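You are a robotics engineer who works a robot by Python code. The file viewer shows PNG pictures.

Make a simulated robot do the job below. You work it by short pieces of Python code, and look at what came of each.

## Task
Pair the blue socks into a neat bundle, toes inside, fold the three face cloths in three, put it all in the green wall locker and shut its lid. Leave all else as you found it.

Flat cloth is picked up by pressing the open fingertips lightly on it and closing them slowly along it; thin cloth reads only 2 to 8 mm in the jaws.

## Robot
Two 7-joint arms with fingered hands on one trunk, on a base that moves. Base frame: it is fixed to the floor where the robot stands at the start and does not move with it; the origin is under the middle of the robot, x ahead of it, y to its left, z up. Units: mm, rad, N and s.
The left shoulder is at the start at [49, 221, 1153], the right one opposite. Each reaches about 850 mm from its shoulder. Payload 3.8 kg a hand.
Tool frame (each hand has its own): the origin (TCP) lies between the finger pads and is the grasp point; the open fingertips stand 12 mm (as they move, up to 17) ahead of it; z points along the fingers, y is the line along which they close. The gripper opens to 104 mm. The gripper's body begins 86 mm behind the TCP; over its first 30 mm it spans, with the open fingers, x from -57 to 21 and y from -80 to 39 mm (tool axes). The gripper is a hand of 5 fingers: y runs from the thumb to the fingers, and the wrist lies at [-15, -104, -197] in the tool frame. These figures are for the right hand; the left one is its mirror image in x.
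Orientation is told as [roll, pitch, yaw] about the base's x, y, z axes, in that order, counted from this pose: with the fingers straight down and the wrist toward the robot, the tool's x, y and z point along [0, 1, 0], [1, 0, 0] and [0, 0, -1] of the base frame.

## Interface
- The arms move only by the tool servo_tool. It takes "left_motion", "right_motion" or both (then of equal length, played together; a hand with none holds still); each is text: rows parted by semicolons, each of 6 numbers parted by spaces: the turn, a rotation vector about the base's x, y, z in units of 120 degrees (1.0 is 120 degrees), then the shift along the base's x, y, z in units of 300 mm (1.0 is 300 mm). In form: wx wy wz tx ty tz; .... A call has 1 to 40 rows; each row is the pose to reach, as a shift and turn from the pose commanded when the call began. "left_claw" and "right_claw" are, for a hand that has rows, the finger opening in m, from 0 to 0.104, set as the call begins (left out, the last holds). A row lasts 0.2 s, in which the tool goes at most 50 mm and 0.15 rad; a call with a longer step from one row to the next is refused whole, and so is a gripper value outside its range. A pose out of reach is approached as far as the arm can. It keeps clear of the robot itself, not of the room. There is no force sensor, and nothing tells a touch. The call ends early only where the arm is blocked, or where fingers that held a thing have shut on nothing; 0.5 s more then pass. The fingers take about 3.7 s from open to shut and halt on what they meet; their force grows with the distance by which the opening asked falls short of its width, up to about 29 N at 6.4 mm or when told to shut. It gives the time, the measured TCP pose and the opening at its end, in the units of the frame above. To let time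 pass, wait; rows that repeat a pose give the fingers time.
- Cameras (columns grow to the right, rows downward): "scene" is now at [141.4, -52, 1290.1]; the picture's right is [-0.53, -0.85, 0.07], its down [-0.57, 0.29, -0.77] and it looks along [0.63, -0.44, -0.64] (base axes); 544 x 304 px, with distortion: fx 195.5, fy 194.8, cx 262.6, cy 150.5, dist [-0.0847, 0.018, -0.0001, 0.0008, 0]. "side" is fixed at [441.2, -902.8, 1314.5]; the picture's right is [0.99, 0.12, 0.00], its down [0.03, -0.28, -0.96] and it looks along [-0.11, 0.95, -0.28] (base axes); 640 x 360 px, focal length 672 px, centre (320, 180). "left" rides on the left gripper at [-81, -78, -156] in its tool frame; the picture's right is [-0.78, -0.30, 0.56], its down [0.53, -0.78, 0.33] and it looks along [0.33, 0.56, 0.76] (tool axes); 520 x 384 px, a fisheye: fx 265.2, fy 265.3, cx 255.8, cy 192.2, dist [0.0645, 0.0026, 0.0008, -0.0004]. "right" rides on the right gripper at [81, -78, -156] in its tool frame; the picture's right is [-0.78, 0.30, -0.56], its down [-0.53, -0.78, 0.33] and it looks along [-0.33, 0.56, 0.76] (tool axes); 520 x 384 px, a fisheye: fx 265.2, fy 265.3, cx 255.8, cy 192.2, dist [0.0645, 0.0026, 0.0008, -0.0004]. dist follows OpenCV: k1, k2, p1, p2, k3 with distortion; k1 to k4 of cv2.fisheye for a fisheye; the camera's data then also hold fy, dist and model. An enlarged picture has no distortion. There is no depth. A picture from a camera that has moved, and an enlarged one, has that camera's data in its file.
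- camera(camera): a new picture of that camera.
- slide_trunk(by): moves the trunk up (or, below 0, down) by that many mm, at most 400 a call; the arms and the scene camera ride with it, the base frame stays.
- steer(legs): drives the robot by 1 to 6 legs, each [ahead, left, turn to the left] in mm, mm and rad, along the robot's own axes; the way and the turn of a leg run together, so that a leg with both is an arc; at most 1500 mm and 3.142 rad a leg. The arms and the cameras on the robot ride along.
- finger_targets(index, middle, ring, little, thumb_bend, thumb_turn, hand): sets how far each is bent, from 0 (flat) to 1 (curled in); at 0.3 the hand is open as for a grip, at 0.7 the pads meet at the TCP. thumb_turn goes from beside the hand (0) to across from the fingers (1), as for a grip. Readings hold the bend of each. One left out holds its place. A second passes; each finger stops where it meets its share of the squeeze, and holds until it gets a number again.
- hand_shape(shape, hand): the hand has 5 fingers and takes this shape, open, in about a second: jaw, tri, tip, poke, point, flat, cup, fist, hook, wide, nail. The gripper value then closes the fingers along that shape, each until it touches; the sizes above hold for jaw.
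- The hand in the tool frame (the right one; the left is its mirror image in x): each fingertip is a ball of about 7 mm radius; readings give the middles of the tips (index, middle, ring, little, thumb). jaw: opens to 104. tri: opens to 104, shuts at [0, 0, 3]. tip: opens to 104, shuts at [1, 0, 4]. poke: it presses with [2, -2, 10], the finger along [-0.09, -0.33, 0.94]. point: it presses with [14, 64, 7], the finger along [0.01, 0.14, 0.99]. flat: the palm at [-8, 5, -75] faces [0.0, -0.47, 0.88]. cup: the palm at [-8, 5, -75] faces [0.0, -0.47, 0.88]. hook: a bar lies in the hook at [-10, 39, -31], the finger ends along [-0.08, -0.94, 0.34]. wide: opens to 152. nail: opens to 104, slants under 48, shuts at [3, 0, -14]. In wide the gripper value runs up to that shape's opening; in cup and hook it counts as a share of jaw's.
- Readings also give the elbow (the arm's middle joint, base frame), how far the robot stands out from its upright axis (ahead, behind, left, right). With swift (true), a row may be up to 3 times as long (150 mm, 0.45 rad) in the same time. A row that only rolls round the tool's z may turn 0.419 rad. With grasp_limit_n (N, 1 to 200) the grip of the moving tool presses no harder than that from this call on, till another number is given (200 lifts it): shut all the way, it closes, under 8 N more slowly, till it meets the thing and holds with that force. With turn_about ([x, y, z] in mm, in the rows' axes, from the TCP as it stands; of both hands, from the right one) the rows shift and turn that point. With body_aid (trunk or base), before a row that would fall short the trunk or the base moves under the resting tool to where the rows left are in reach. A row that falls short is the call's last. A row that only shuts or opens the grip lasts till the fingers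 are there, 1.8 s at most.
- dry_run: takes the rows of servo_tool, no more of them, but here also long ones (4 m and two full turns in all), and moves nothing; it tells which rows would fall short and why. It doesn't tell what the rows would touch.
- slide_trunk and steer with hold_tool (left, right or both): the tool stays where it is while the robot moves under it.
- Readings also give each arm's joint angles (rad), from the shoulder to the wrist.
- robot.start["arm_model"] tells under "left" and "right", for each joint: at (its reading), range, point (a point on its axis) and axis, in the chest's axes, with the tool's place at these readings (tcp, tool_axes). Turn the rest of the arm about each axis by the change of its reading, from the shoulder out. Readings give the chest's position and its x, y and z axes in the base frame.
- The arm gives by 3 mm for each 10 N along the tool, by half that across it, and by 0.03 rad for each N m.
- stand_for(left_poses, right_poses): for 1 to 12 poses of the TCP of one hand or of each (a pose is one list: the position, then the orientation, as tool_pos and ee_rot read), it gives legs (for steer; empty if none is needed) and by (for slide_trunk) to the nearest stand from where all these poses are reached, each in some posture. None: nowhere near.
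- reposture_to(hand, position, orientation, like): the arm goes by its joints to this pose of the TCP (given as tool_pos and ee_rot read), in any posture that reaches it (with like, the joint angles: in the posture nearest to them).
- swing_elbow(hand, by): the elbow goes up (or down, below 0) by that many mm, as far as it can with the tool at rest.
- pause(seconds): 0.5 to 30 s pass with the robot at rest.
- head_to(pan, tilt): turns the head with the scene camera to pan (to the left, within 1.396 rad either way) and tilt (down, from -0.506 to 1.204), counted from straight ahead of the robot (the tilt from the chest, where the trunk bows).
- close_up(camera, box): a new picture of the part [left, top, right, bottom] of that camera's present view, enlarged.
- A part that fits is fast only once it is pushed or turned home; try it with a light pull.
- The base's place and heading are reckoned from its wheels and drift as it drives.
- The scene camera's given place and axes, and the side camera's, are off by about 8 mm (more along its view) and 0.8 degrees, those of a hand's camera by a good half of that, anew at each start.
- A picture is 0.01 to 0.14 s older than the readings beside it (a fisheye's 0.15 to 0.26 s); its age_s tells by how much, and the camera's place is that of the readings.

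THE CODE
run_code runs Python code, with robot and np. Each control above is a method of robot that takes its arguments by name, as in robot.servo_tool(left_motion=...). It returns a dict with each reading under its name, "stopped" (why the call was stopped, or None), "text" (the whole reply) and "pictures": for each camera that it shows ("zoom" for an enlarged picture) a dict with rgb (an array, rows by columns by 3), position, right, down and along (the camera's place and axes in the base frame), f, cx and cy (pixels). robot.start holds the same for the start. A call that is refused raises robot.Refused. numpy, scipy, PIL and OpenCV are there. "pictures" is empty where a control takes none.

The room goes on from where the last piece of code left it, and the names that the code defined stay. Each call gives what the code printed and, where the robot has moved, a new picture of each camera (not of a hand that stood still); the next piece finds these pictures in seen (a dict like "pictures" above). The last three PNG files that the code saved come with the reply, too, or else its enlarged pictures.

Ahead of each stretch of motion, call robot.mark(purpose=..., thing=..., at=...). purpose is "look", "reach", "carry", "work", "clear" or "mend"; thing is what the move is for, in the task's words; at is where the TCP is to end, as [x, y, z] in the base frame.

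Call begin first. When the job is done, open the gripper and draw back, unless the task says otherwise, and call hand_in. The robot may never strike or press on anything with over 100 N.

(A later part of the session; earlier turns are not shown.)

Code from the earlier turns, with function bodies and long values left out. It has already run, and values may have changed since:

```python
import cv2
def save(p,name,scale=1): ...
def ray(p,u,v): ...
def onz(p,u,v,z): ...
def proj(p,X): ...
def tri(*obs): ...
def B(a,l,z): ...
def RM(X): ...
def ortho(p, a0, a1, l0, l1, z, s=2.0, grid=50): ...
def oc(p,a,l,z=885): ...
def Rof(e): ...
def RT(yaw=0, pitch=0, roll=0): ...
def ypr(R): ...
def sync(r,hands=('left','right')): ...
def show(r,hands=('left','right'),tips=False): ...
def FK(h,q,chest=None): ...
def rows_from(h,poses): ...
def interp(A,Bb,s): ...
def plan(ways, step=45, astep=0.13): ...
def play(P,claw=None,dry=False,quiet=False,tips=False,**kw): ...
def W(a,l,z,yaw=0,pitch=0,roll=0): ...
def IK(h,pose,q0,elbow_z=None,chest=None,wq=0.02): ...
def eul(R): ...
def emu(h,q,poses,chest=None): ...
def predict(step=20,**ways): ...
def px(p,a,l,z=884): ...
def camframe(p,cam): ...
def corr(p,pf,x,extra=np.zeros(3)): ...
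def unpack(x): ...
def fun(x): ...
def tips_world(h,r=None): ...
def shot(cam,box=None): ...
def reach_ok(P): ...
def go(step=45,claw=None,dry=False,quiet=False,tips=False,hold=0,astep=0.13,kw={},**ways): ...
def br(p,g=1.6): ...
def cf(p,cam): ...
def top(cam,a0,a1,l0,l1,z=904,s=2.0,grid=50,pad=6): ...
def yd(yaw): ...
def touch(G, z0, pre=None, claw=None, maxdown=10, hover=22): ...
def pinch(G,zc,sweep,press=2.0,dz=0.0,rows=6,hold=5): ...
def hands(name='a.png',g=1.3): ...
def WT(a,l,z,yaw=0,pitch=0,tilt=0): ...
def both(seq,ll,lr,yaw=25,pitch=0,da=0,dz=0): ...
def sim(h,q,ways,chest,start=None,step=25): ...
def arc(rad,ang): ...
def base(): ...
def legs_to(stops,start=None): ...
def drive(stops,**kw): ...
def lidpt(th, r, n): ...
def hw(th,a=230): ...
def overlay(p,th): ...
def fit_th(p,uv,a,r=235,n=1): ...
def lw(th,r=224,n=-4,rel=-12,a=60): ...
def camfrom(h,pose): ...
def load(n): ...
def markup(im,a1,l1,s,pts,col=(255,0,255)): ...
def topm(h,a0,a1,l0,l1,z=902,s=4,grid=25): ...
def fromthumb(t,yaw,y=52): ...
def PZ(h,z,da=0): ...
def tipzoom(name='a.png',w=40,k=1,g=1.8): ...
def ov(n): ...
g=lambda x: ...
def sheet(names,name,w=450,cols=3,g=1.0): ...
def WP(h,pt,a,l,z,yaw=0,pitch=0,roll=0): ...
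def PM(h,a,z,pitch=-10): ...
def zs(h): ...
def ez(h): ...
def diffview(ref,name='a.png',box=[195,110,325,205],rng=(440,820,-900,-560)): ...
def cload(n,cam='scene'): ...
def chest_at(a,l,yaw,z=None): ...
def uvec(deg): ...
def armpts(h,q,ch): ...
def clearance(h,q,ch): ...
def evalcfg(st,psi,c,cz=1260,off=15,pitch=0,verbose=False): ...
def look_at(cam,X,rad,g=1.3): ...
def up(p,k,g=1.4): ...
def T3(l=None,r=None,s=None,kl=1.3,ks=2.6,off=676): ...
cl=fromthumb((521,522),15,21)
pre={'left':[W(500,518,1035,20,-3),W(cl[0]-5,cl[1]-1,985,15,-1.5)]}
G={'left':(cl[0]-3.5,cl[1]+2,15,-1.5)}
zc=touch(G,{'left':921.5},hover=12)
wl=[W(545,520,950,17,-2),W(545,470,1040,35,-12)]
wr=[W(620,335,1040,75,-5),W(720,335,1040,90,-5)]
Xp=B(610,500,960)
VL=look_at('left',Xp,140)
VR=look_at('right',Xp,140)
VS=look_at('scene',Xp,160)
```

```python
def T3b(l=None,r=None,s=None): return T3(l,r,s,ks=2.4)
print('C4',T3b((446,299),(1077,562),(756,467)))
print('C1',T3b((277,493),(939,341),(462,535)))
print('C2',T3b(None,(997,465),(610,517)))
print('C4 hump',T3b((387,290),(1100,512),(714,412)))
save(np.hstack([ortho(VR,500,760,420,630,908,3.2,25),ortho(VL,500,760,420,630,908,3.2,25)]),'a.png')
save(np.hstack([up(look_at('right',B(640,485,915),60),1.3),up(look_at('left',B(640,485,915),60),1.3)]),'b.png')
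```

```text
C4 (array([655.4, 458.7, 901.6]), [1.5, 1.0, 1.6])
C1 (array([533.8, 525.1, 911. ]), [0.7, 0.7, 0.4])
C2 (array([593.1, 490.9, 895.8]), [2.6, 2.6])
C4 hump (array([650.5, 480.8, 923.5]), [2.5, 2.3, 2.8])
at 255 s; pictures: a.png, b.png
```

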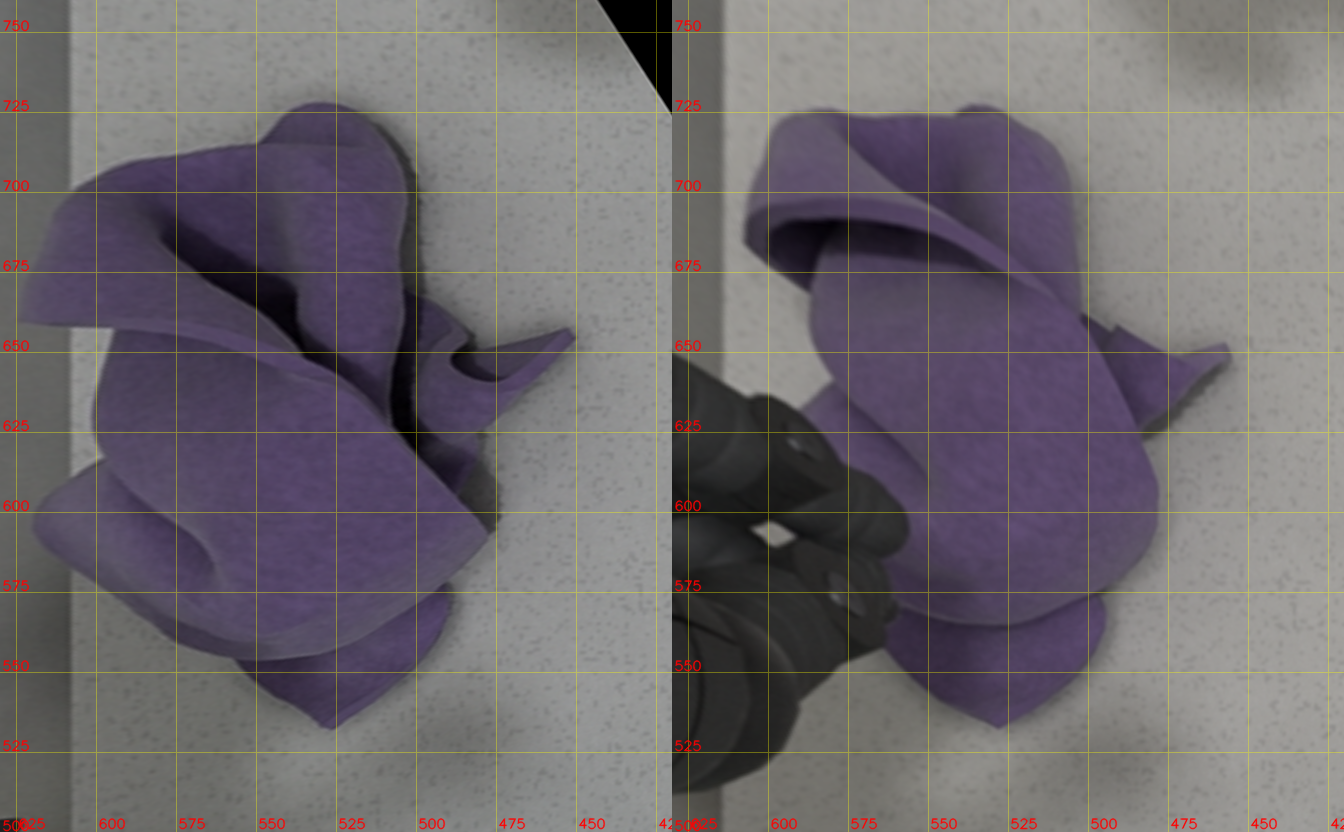

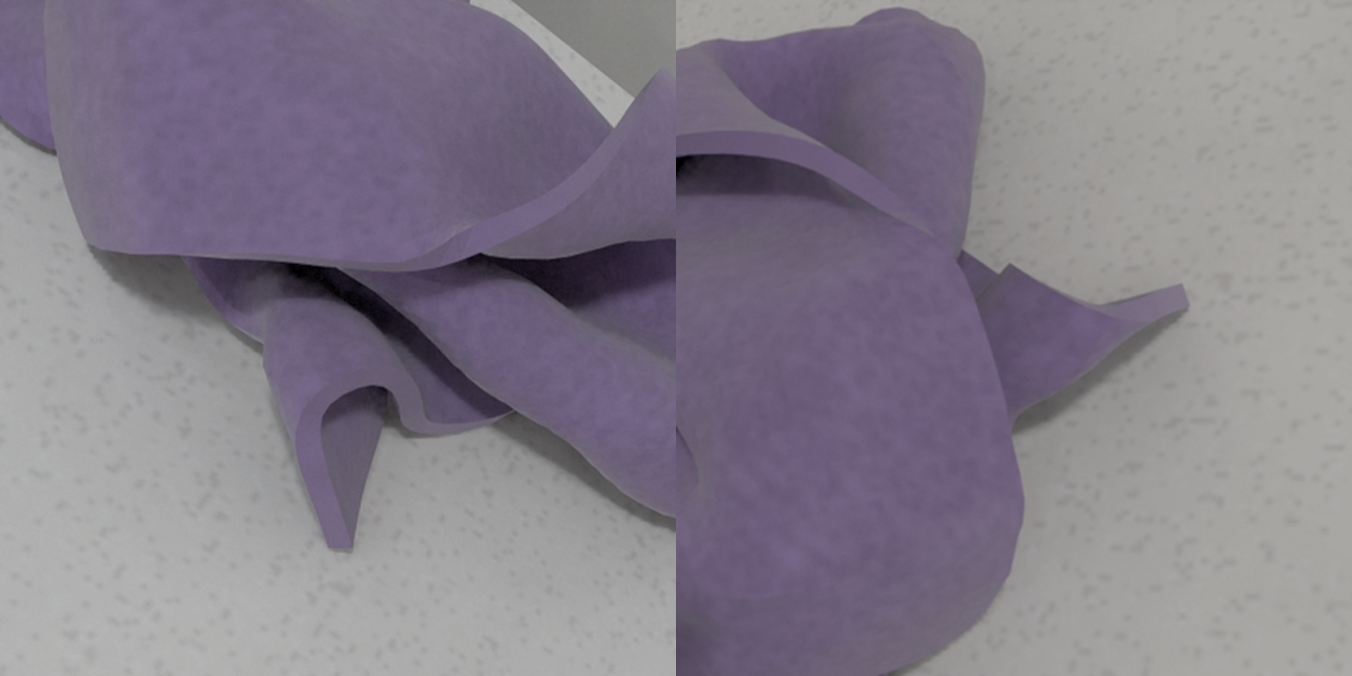

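```python
wl=[W(470,495,1050,45,-8),W(420,505,1050,52,-5),W(420,505,1050,52,-5)]
wr=[W(690,410,1025,68,-3),W(644,470,975,46,-1),W(642,474,945,45,0)]
predict(left=wl,right=wr)
robot.mark(purpose='reach',thing='purple face cloth',at=list(B(642,474,921)))
r=go(step=[42,35,20],claw={'left':70,'right':32},left=wl,right=wr,tips=True)
save(np.hstack([topm('right',580,730,410,560,912,4.4),up(look_at('left',B(642,474,925),70),660/520)]),'a.png')
```

```text
left end q [ 1.14  0.47 -1.16  1.94  0.53 -1.64  1.18] elbow [  34.  520. 1146.] min z 1146.0 l range 496.0 520.0 max q2 0.47 q6 -1.64 q4 1.94
right end q [ 1.51  0.73 -1.76  1.52  0.88 -0.99  1.21] elbow [ 600.   72. 1229.] min z 1229.0 l range -78.0 72.0 max q2 1.25 q6 -1.02 q4 1.67
t 257.2 stopped None
  left [ 420.1  504.7 1050.6] ypr [52. -5.  0.] err [ 0.1 -0.3  0.6] w 68.8 elbow [  34.  520. 1146.] q [ 1.14  0.46 -1.16  1.94  0.52 -1.64  1.18]
    tips [[-6.0, 41.0, 3.5], [11.8, 42.4, 4.2], [27.9, 43.3, 1.1], [42.5, 42.7, -12.3], [1.0, -43.2, 2.9]] [0.43, 0.43, 0.43, 0.44, 0.44, 0.99]
  right [642.6 473.2 945.4] ypr [45.  -0.1 -0.1] err [ 0.6 -0.8  0.4] w 30.0 elbow [ 601.   72. 1231.] q [ 1.52  0.73 -1.77  1.52  0.88 -0.99  1.22]
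    tips [[6.1, 22.5, 4.0], [-10.9, 23.6, 3.1], [-27.9, 24.1, -0.1], [-42.3, 26.6, -11.6], [0.0, -23.8, 3.3]] [0.58, 0.57, 0.58, 0.57, 0.59, 1.0]
at 257 s; pictures: scene, right, left, side, a.png
```

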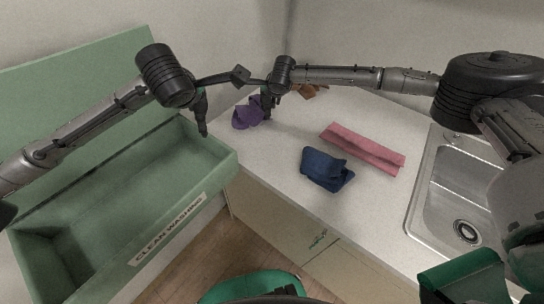

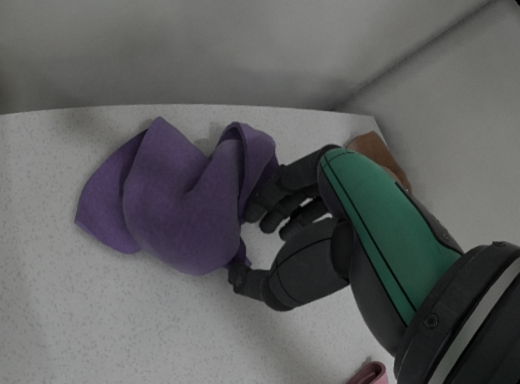

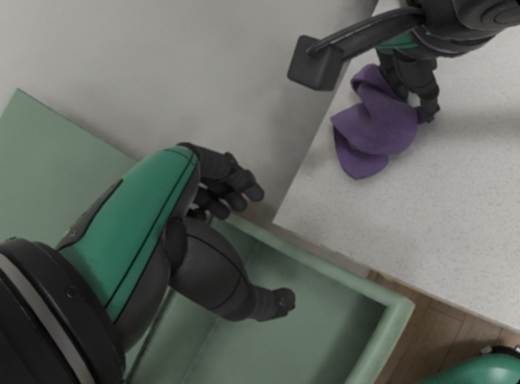

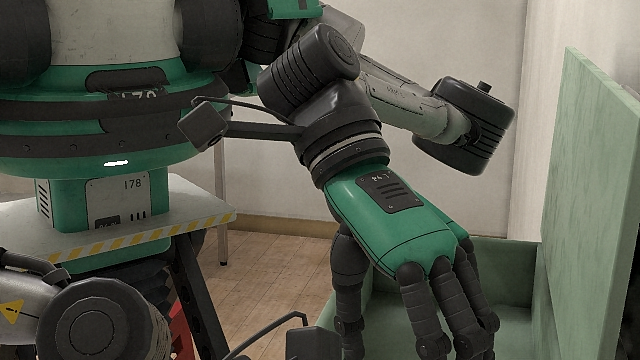

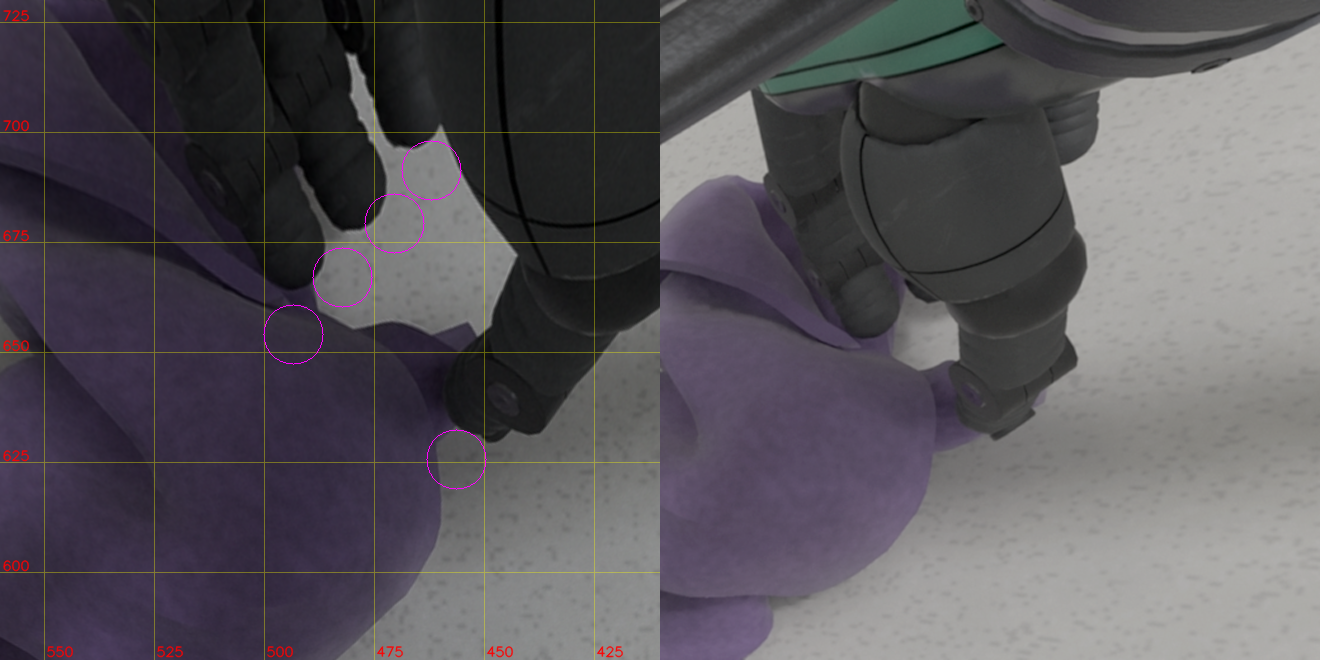

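```python
r=go(step=[14,5],right=[W(642,473,927,45,0),W(642,473,920,45,0)],tips=True)
robot.mark(purpose='work',thing='purple face cloth',at=list(B(642,473,920)))
r=go(claw=0,hold=7,right=[W(642,473,920,45,0)],tips=True)
r=go(step=10,right=[W(646,466,945,47,0)],tips=True)
save(np.hstack([up(look_at('right',B(642,474,925),70),1.3),up(look_at('left',B(642,474,925),70),1.3)]),'a.png')
save(up(look_at('scene',B(630,490,925),100),2.4),'b.png')
```

```text
t 258.5 stopped None
  right [643.  473.1 924.4] ypr [44.9 -0.5  0.1] err [1.  0.1 4.4] w 31.4 elbow [ 598.   74. 1220.] q [ 1.47  0.72 -1.78  1.5   0.84 -0.96  1.24]
    tips [[6.2, 21.0, 3.0], [-10.9, 23.6, 3.1], [-27.9, 24.1, -0.1], [-42.3, 26.6, -11.6], [-0.5, -24.0, 2.7]] [0.59, 0.58, 0.58, 0.57, 0.59, 1.0]
t 261.8 stopped None
  right [642.5 472.7 924.7] ypr [44.9 -0.4  0.2] err [ 0.5 -0.3  4.7] w 3.0 elbow [ 598.   74. 1220.] q [ 1.47  0.72 -1.77  1.5   0.84 -0.96  1.24]
    tips [[5.6, 15.6, 2.8], [-9.5, -3.8, -0.1], [-27.9, 3.3, 1.0], [-43.1, 5.5, -12.9], [1.9, -1.0, 1.4]] [0.64, 0.73, 0.71, 0.71, 0.74, 1.0]
t 262.9 stopped None
  right [646.9 465.6 946.2] ypr [47.   0.1  0. ] err [ 0.9 -0.4  1.2] w 1.9 elbow [ 604.   62. 1233.] q [ 1.53  0.76 -1.78  1.55  0.9  -0.96  1.17]
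    tips [[6.9, 17.3, 4.1], [-10.4, -5.3, -0.4], [-27.9, 3.3, 1.0], [-43.1, 5.5, -12.9], [2.0, 0.5, -0.8]] [0.63, 0.74, 0.71, 0.71, 0.76, 1.0]
at 263 s; pictures: scene, right, side, a.png, b.png
```

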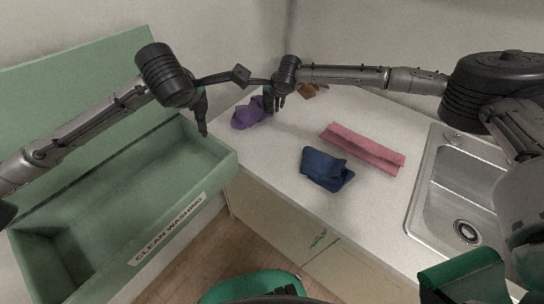

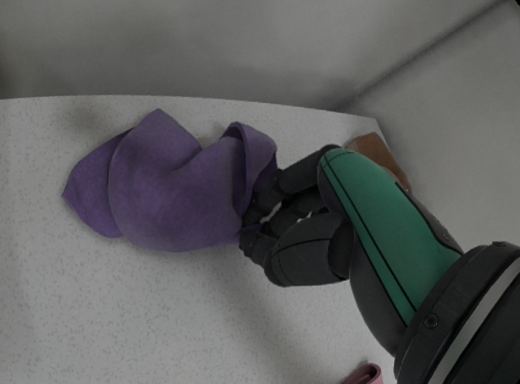

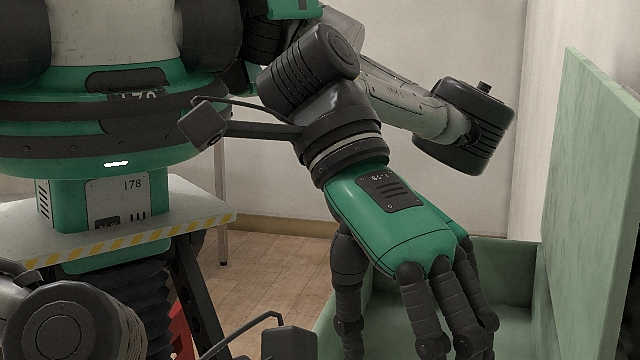

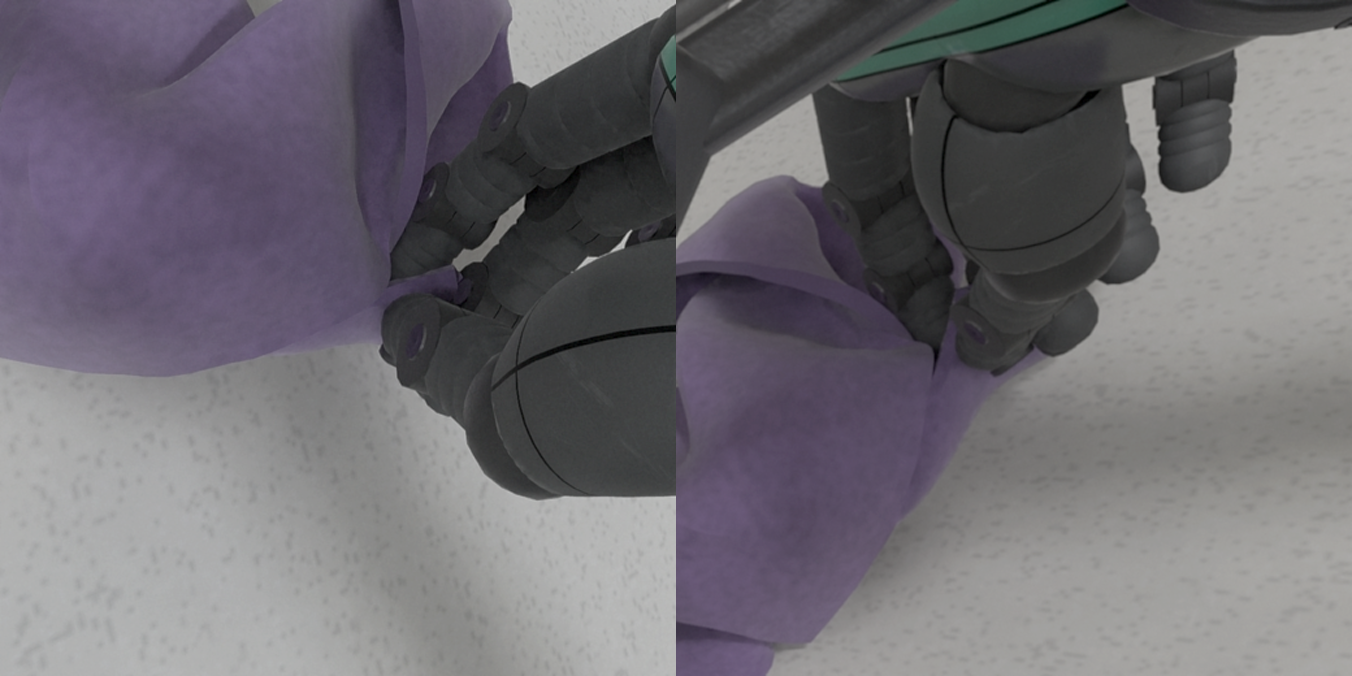

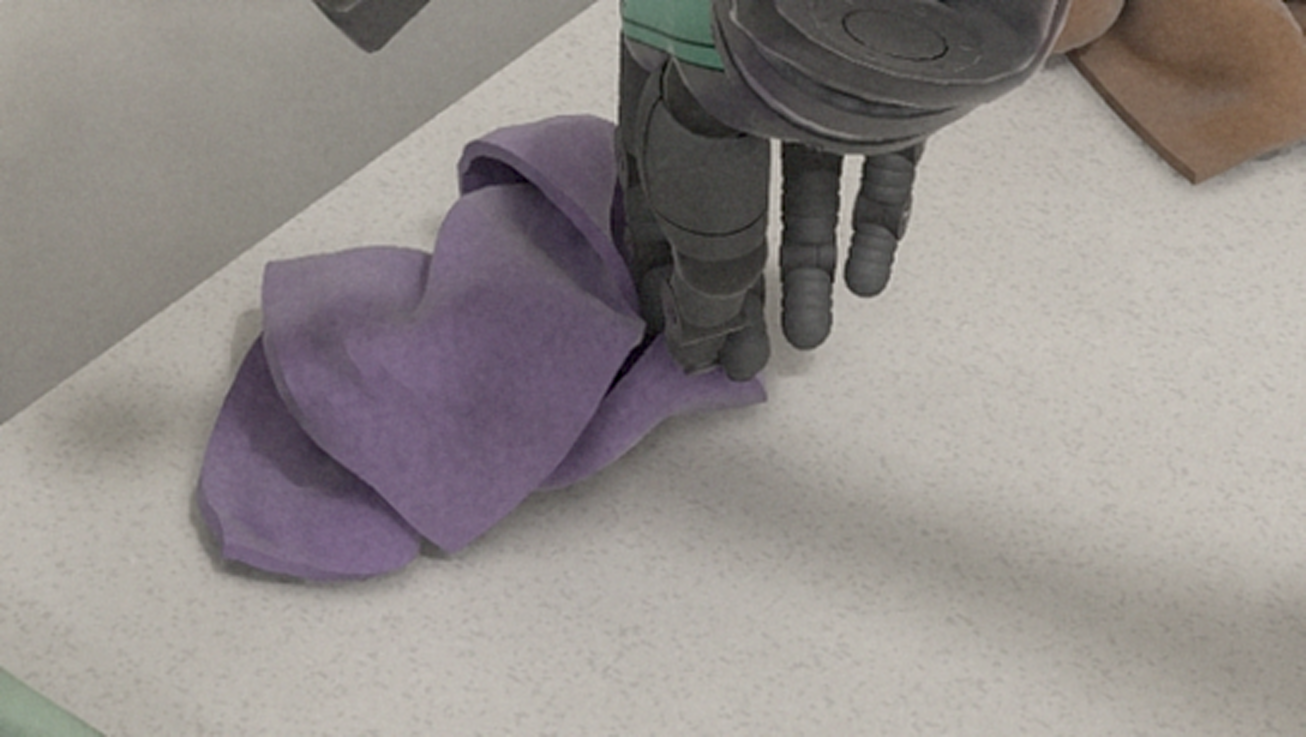

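```python
wr=[W(675,445,965,65,0),W(725,425,975,95,0)]
predict(right=wr)
robot.mark(purpose='work',thing='purple face cloth',at=list(B(725,425,975)))
r=go(step=18,right=wr,tips=True)
Xp=B(640,490,930)
VL=look_at('left',Xp,150); VR=look_at('right',Xp,150); VS=look_at('scene',Xp,150)
save(np.hstack([up(VL,1.3),up(VR,1.3)]),'a.png'); save(up(VS,2.4),'b.png')
```

```text
right end q [ 1.48  0.88 -1.62  1.17  1.9  -0.83 -0.6 ] elbow [ 610.   29. 1229.] min z 1229.0 l range 20.0 49.0 max q2 0.91 q6 -0.88 q4 1.55
t 264.9 stopped None
  right [725.8 424.4 975.8] ypr [95.  -0.3  0.4] err [ 0.8 -0.6  0.8] w 1.9 elbow [ 609.   28. 1227.] q [ 1.46  0.88 -1.59  1.17  1.9  -0.84 -0.61]
    tips [[6.9, 17.3, 4.1], [-10.4, -5.3, -0.4], [-27.9, 3.3, 1.0], [-43.1, 5.5, -12.9], [3.3, 2.8, 0.1]] [0.62, 0.74, 0.71, 0.71, 0.77, 1.0]
at 265 s; pictures: scene, right, side, a.png, b.png
```

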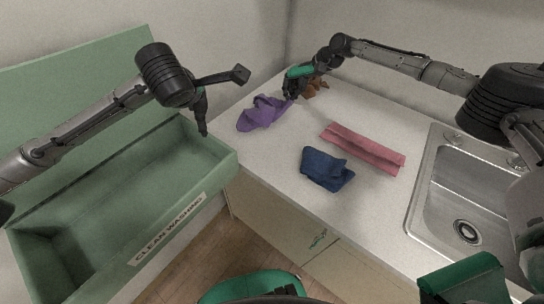

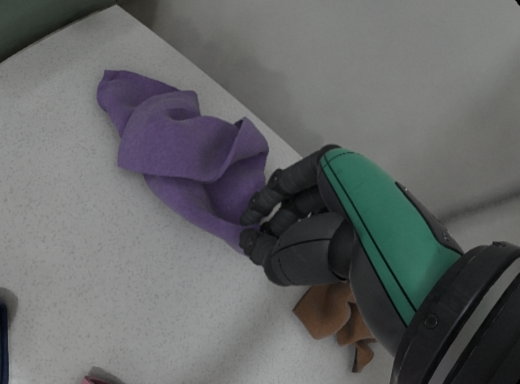

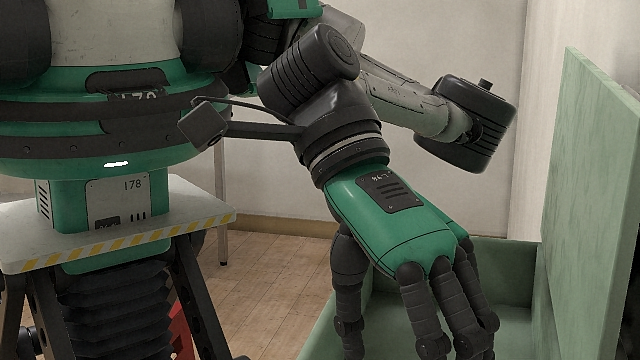

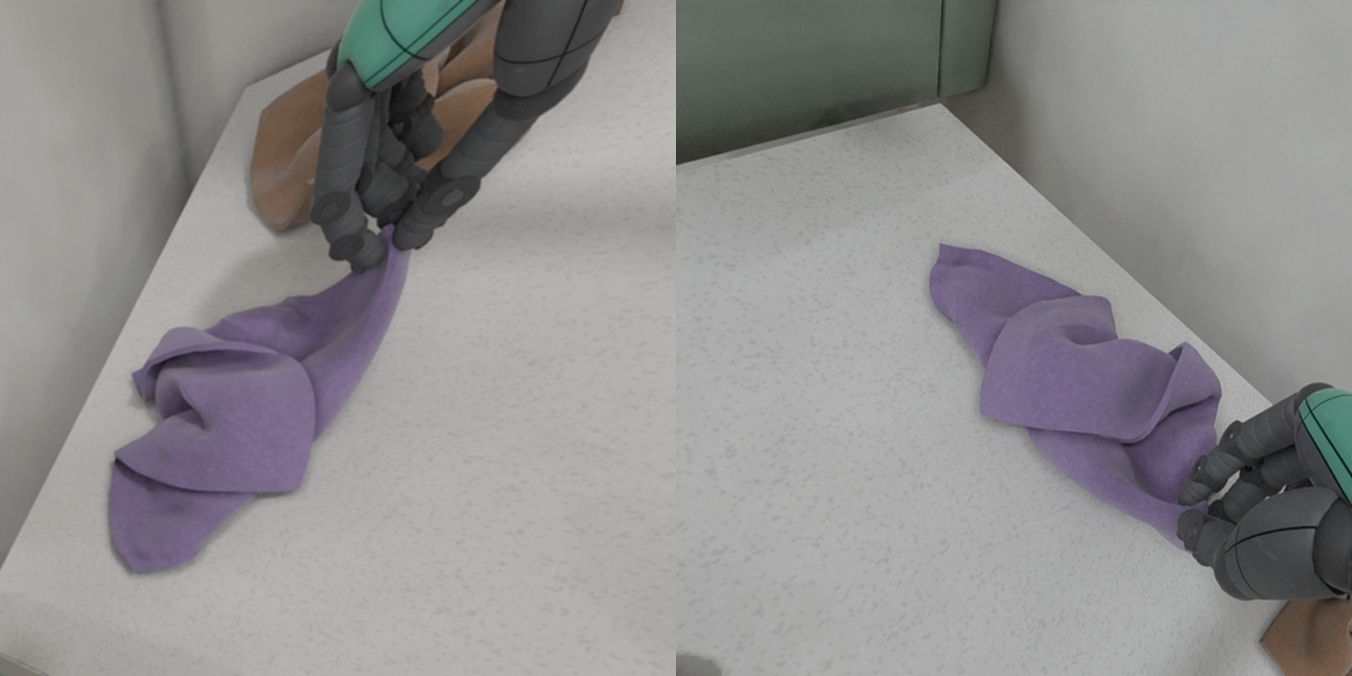

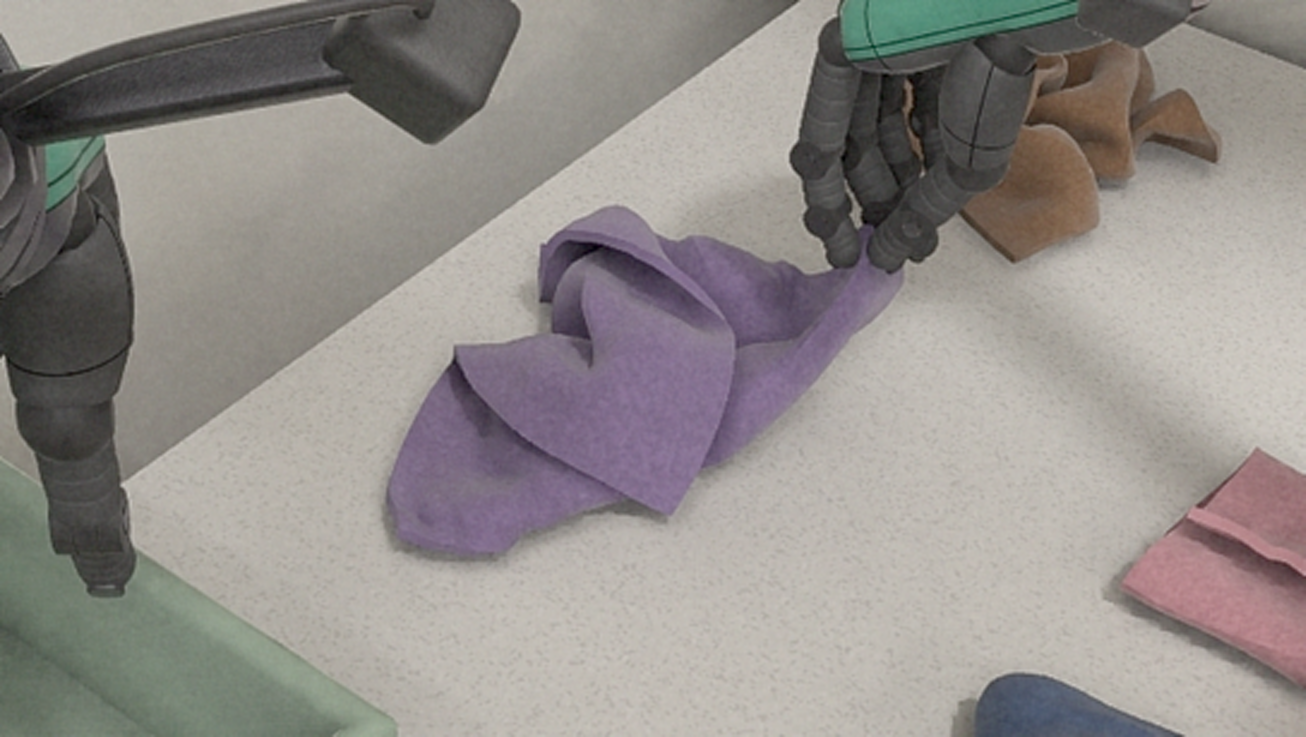

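```python
print('C1',T3b((133,571),(942,244),(401,543)))
print('C2',T3b((300,489),(982,413),(670,514)))
print('P',T3b((116,451),(1110,299),(456,347)))
save(np.hstack([ortho(VR,490,750,410,620,907,3.2,25),ortho(VL,490,750,410,620,907,3.2,25)]),'a.png')
save(np.hstack([up(look_at('right',B(550,520,910),50),1.3),up(look_at('left',B(550,520,910),50),1.3)]),'b.png')
```

```text
C1 (array([530.2, 507.1, 914.4]), [1.2, 1.3, 1.3])
C2 (array([608.7, 439.6, 908.7]), [1.3, 1.1, 2.1])
P (array([616.6, 555. , 924.6]), [2.0, 0.8, 1.6])
at 265 s; pictures: a.png, b.png
```

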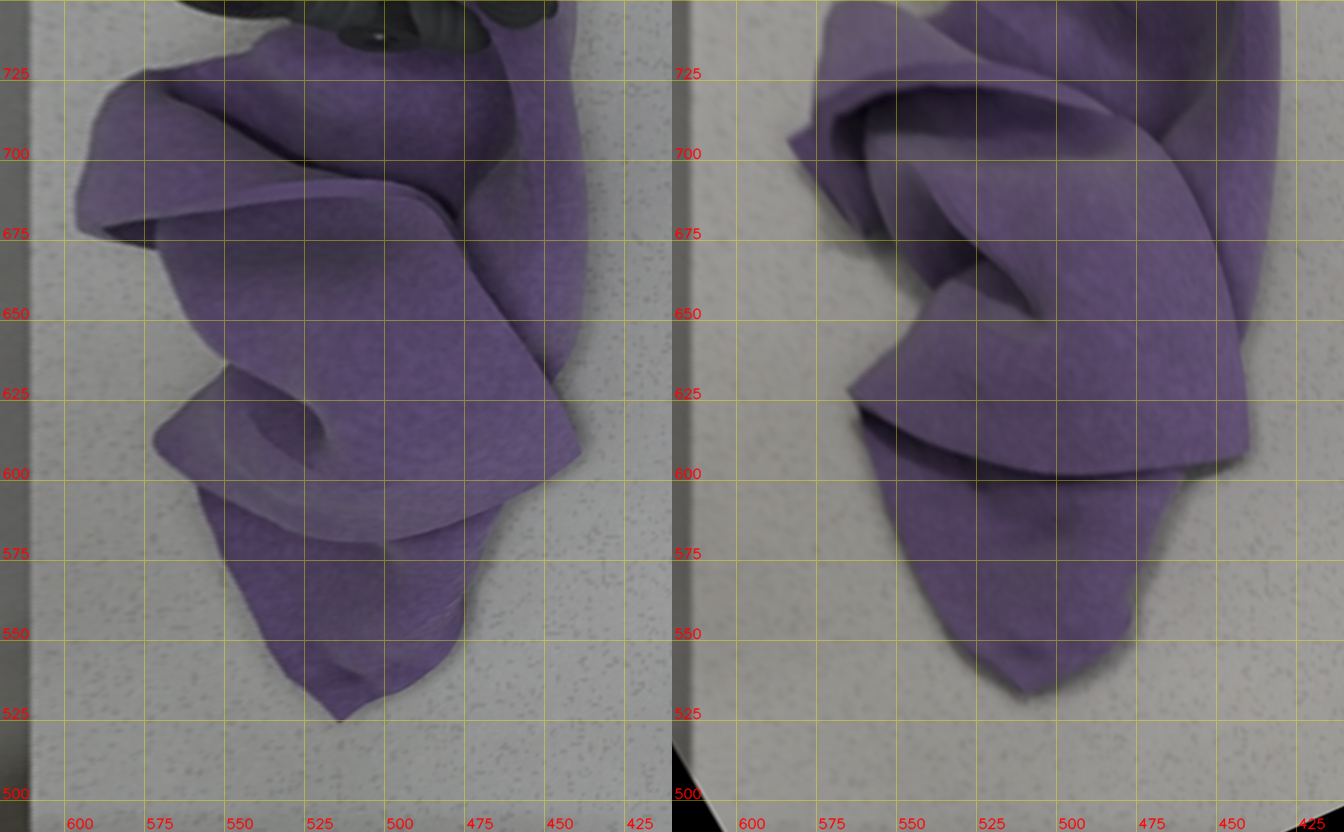

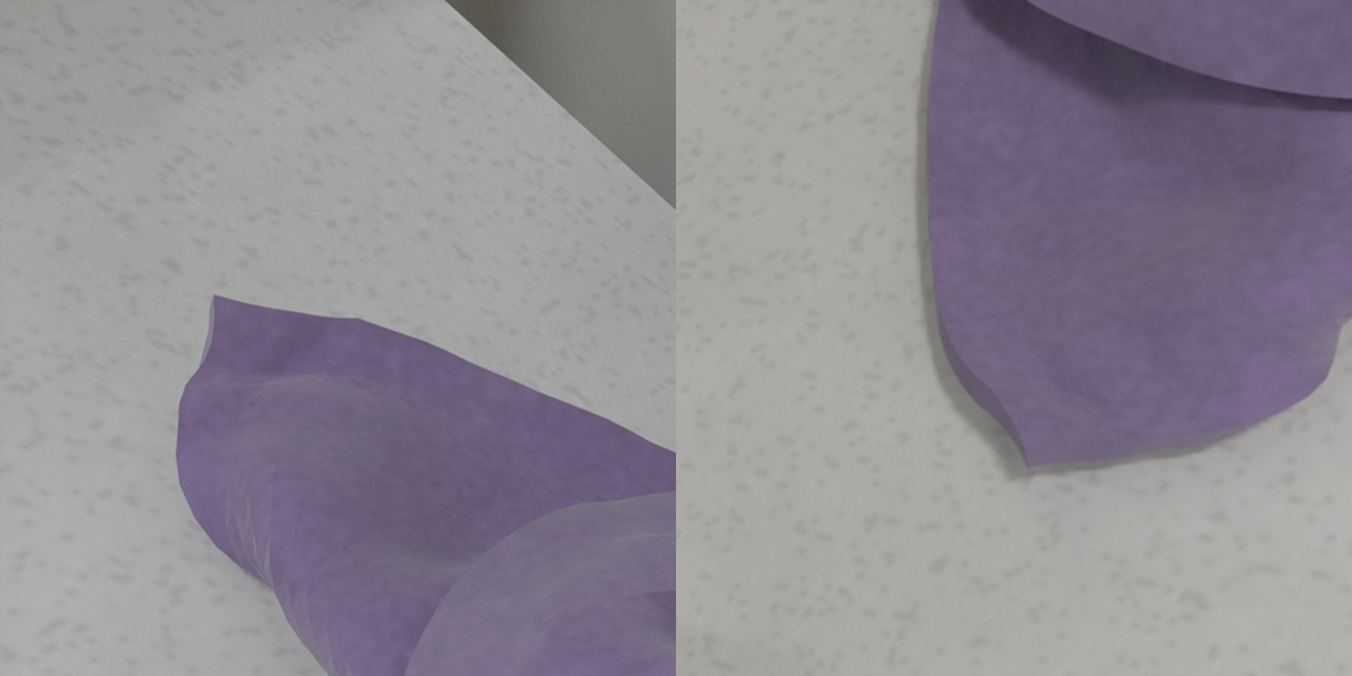

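```python
G={'left':(548,507,74,0)}
pre={'left':[W(510,505,1040,64,-3),W(547,507,985,73,0)]}
predict(left=pre['left']+[W(548,507,920,74,0)])
robot.mark(purpose='reach',thing='purple face cloth',at=list(B(548,507,920)))
zc=touch(G,{'left':919.5},pre=pre,claw=76,hover=25)
for h in G: print(np.array([RM(x) for x in tips_world(h)]).round(1))
save(np.hstack([up(look_at('right',B(550,510,920),70),1.3),up(look_at('left',B(550,510,915),70),1.3)]),'a.png')
```

```text
left end q [ 1.14 -0.12 -1.3   0.98  0.36 -1.47  1.45] elbow [ 176.  424. 1136.] min z 1136.0 l range 424.0 516.0 max q2 0.4 q6 -1.68 q4 1.86
t 267.7 stopped None
  left [548.7 505.7 920.2] ypr [73.9 -0.5 -0.2] err [ 0.7 -1.3  2.7] w 74.7 elbow [ 180.  438. 1166.] q [ 1.28 -0.1  -1.53  0.98  0.59 -1.4   1.57]
    tips [[-6.2, 44.9, 4.0], [10.1, 45.8, 4.6], [27.6, 44.3, 1.0], [41.6, 42.7, -13.3], [0.3, -46.2, 3.1]] [0.4, 0.41, 0.41, 0.43, 0.42, 0.99]
[[567.1 547.2 916.6]
 [551.7 552.6 916. ]
 [534.5 555.9 919.5]
 [520.5 558.2 933.7]
 [535.6 461.4 916.7]]
at 268 s; pictures: scene, left, side, a.png
```

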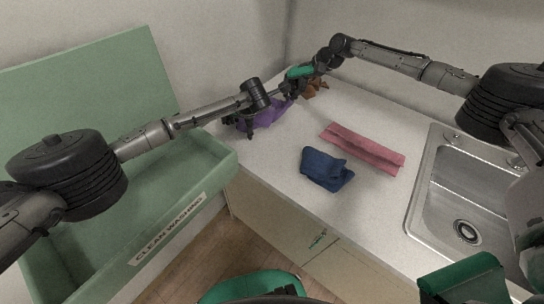

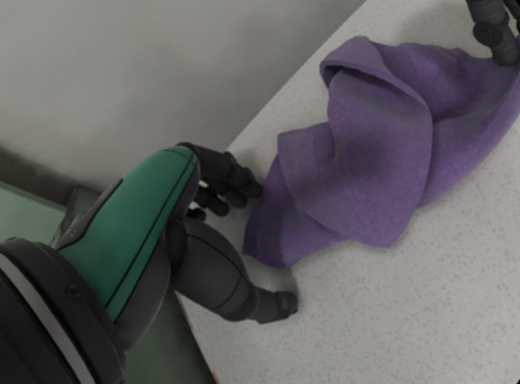

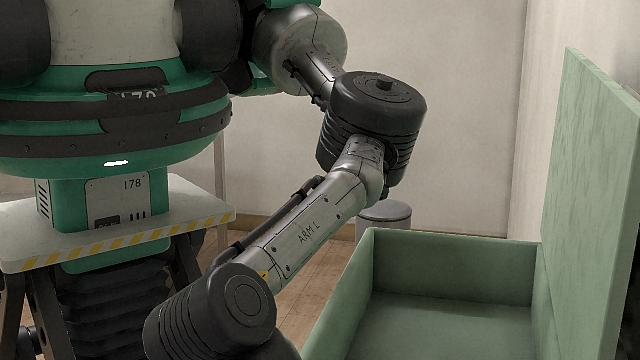

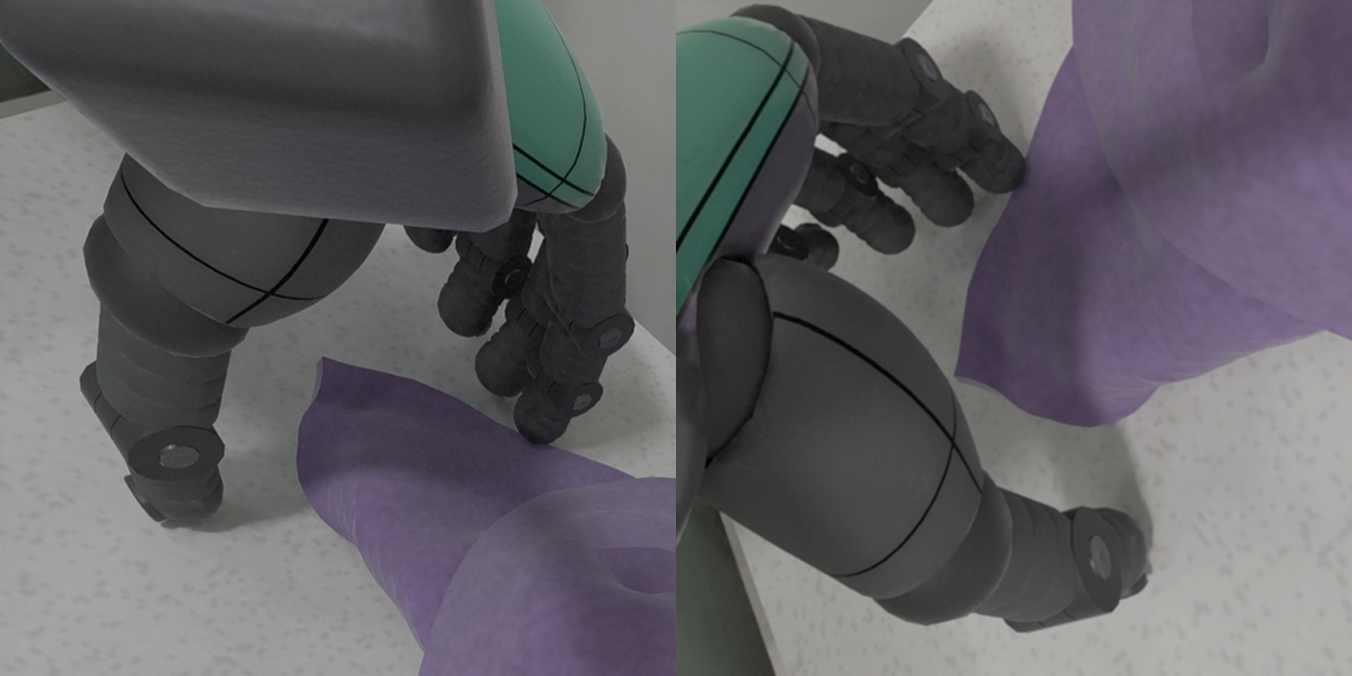

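```python
robot.mark(purpose='work',thing='purple face cloth',at=list(B(554,506,919)))
r=go(step=3.5,claw=0,hold=12,left=[W(554,506,918.6,74,0)],tips=True)
save(np.hstack([up(look_at('right',B(555,510,920),70),1.3),up(look_at('left',B(555,510,915),70),1.3)]),'a.png')
```

```text
t 271.0 stopped None
  left [554.5 504.4 920.9] ypr [73.9 -0.1 -0.2] err [ 0.5 -1.6  2.3] w 7.4 elbow [ 186.  432. 1168.] q [ 1.28 -0.13 -1.53  0.94  0.6  -1.4   1.55]
    tips [[-6.4, 8.5, 4.0], [11.3, 1.7, 4.0], [26.4, -1.3, 1.7], [43.5, 43.1, -12.1], [-0.2, -19.2, 3.3]] [0.69, 0.71, 0.72, 0.44, 0.63, 1.0]
at 271 s; pictures: scene, left, side, a.png
```

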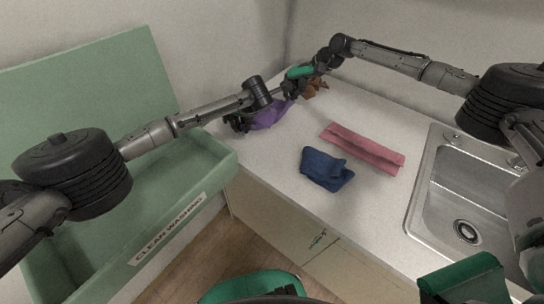

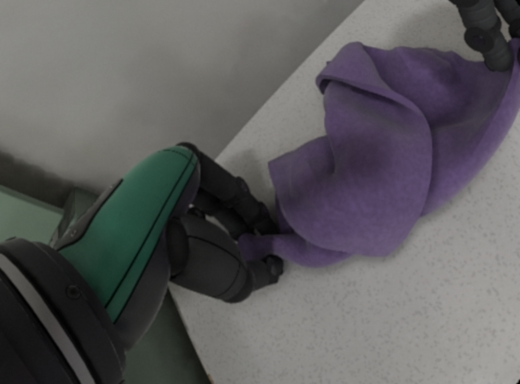

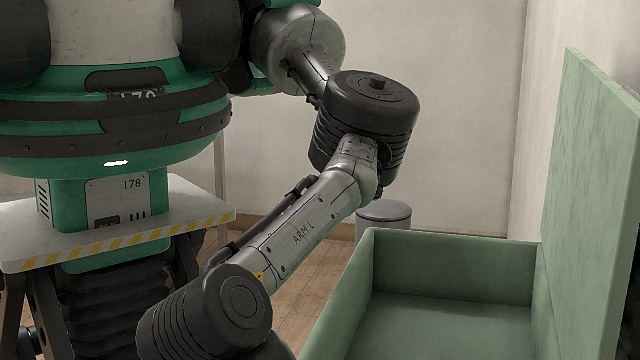

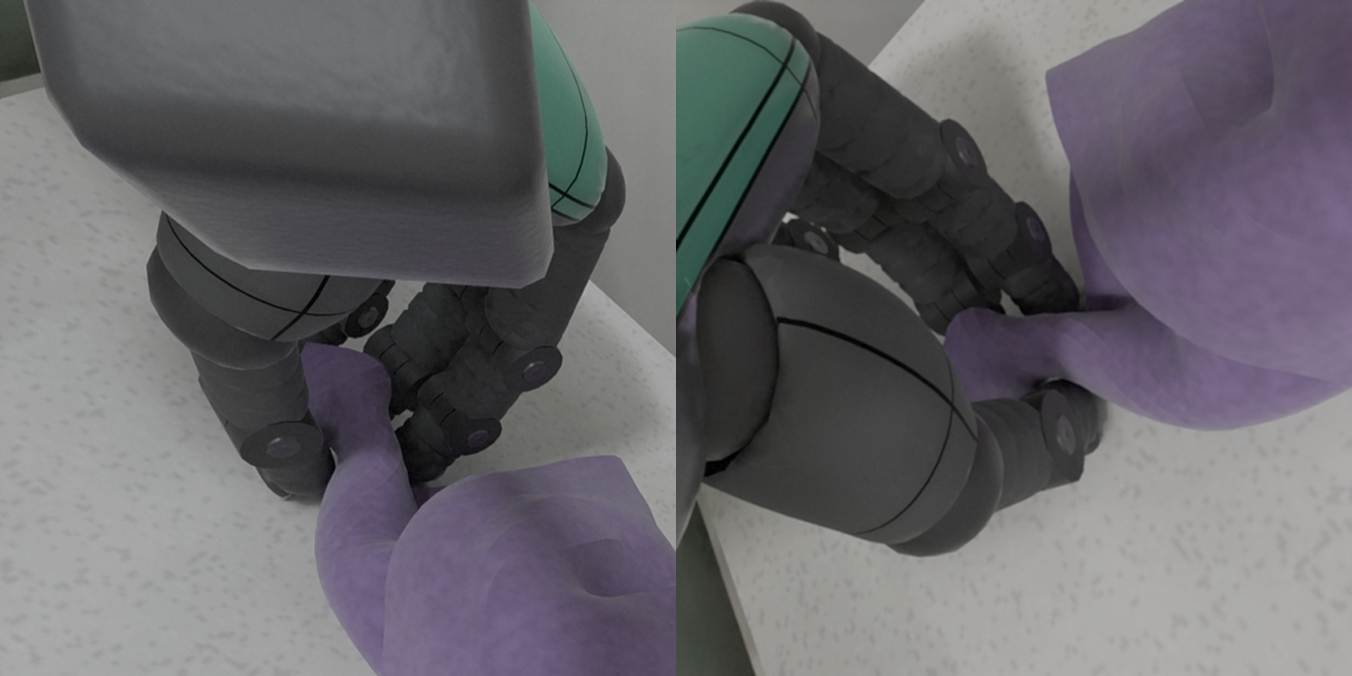

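```python
wl=[W(545,490,975,74,0),W(530,465,1070,72,-10),W(528,465,1180,68,-22)]
wr=[W(735,430,990,95,0),W(742,440,1070,95,-10),W(742,440,1180,95,-22)]
predict(left=wl,right=wr)
go(step=30,dry=True,left=wl,right=wr)
```

```text
left end q [ 1.66  0.01 -1.43  1.53  0.56 -1.83  1.56] elbow [ 166.  472. 1276.] min z 1174.0 l range 437.0 472.0 max q2 0.01 q6 -1.83 q4 1.53
right end q [ 1.61  1.02 -1.38  1.26  2.08 -0.87 -0.67] elbow [ 614.  -12. 1265.] min z 1229.0 l range -12.0 38.0 max q2 1.02 q6 -0.88 q4 1.26
10 rows: every row is in reach
at 271 s; pictures: scene, side
```

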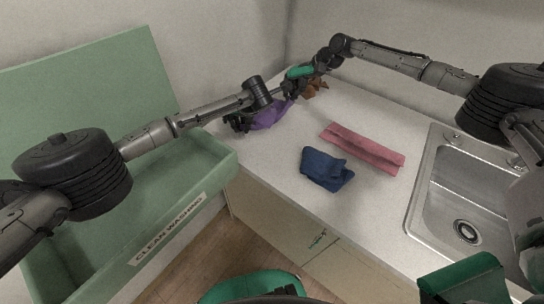

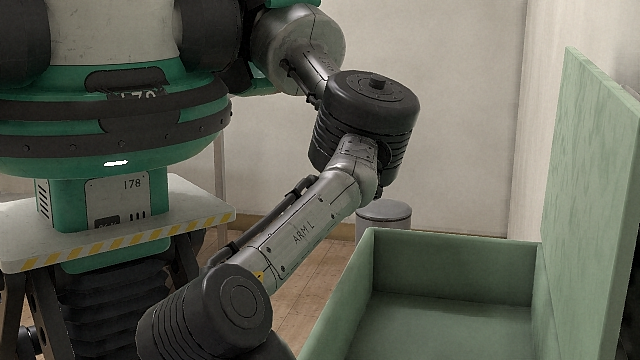

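```python
robot.mark(purpose='work',thing='purple face cloth',at=list(B(635,452,1180)))
r=go(step=[18,28,30],left=wl,right=wr,tips=True)
Xp=B(635,460,1060)
VL=look_at('left',Xp,170); VR=look_at('right',Xp,170); VS=look_at('scene',Xp,200)
save(np.hstack([up(VL,1.3),up(VR,1.3)]),'a.png'); save(up(VS,2.4),'b.png')
```

```text
t 274.3 stopped None
  left [ 528.5  464.7 1180.4] ypr [ 68.4 -21.8  -0.2] err [ 0.5 -0.3  0.4] w 0.0 elbow [ 165.  472. 1289.] q [ 1.71  0.01 -1.47  1.53  0.63 -1.81  1.6 ]
    tips [[-7.2, 3.3, 4.2], [10.7, -1.3, 4.2], [26.4, -1.3, 1.7], [42.2, 38.5, -12.0], [1.8, -7.0, 3.0]] [0.69, 0.72, 0.72, 0.48, 0.7, 1.0]
  right [ 742.8  439.5 1181.2] ypr [ 94.8 -21.7   0.1] err [ 0.8 -0.5  1.2] w 1.9 elbow [ 614.  -12. 1266.] q [ 1.63  1.02 -1.39  1.26  2.08 -0.88 -0.66]
    tips [[4.7, 17.6, 3.3], [-9.5, -5.9, -0.9], [-27.9, 3.3, 1.0], [-43.1, 5.5, -12.9], [1.4, 3.0, -0.8]] [0.62, 0.74, 0.71, 0.71, 0.77, 1.0]
at 275 s; pictures: scene, right, left, side, a.png, b.png
```

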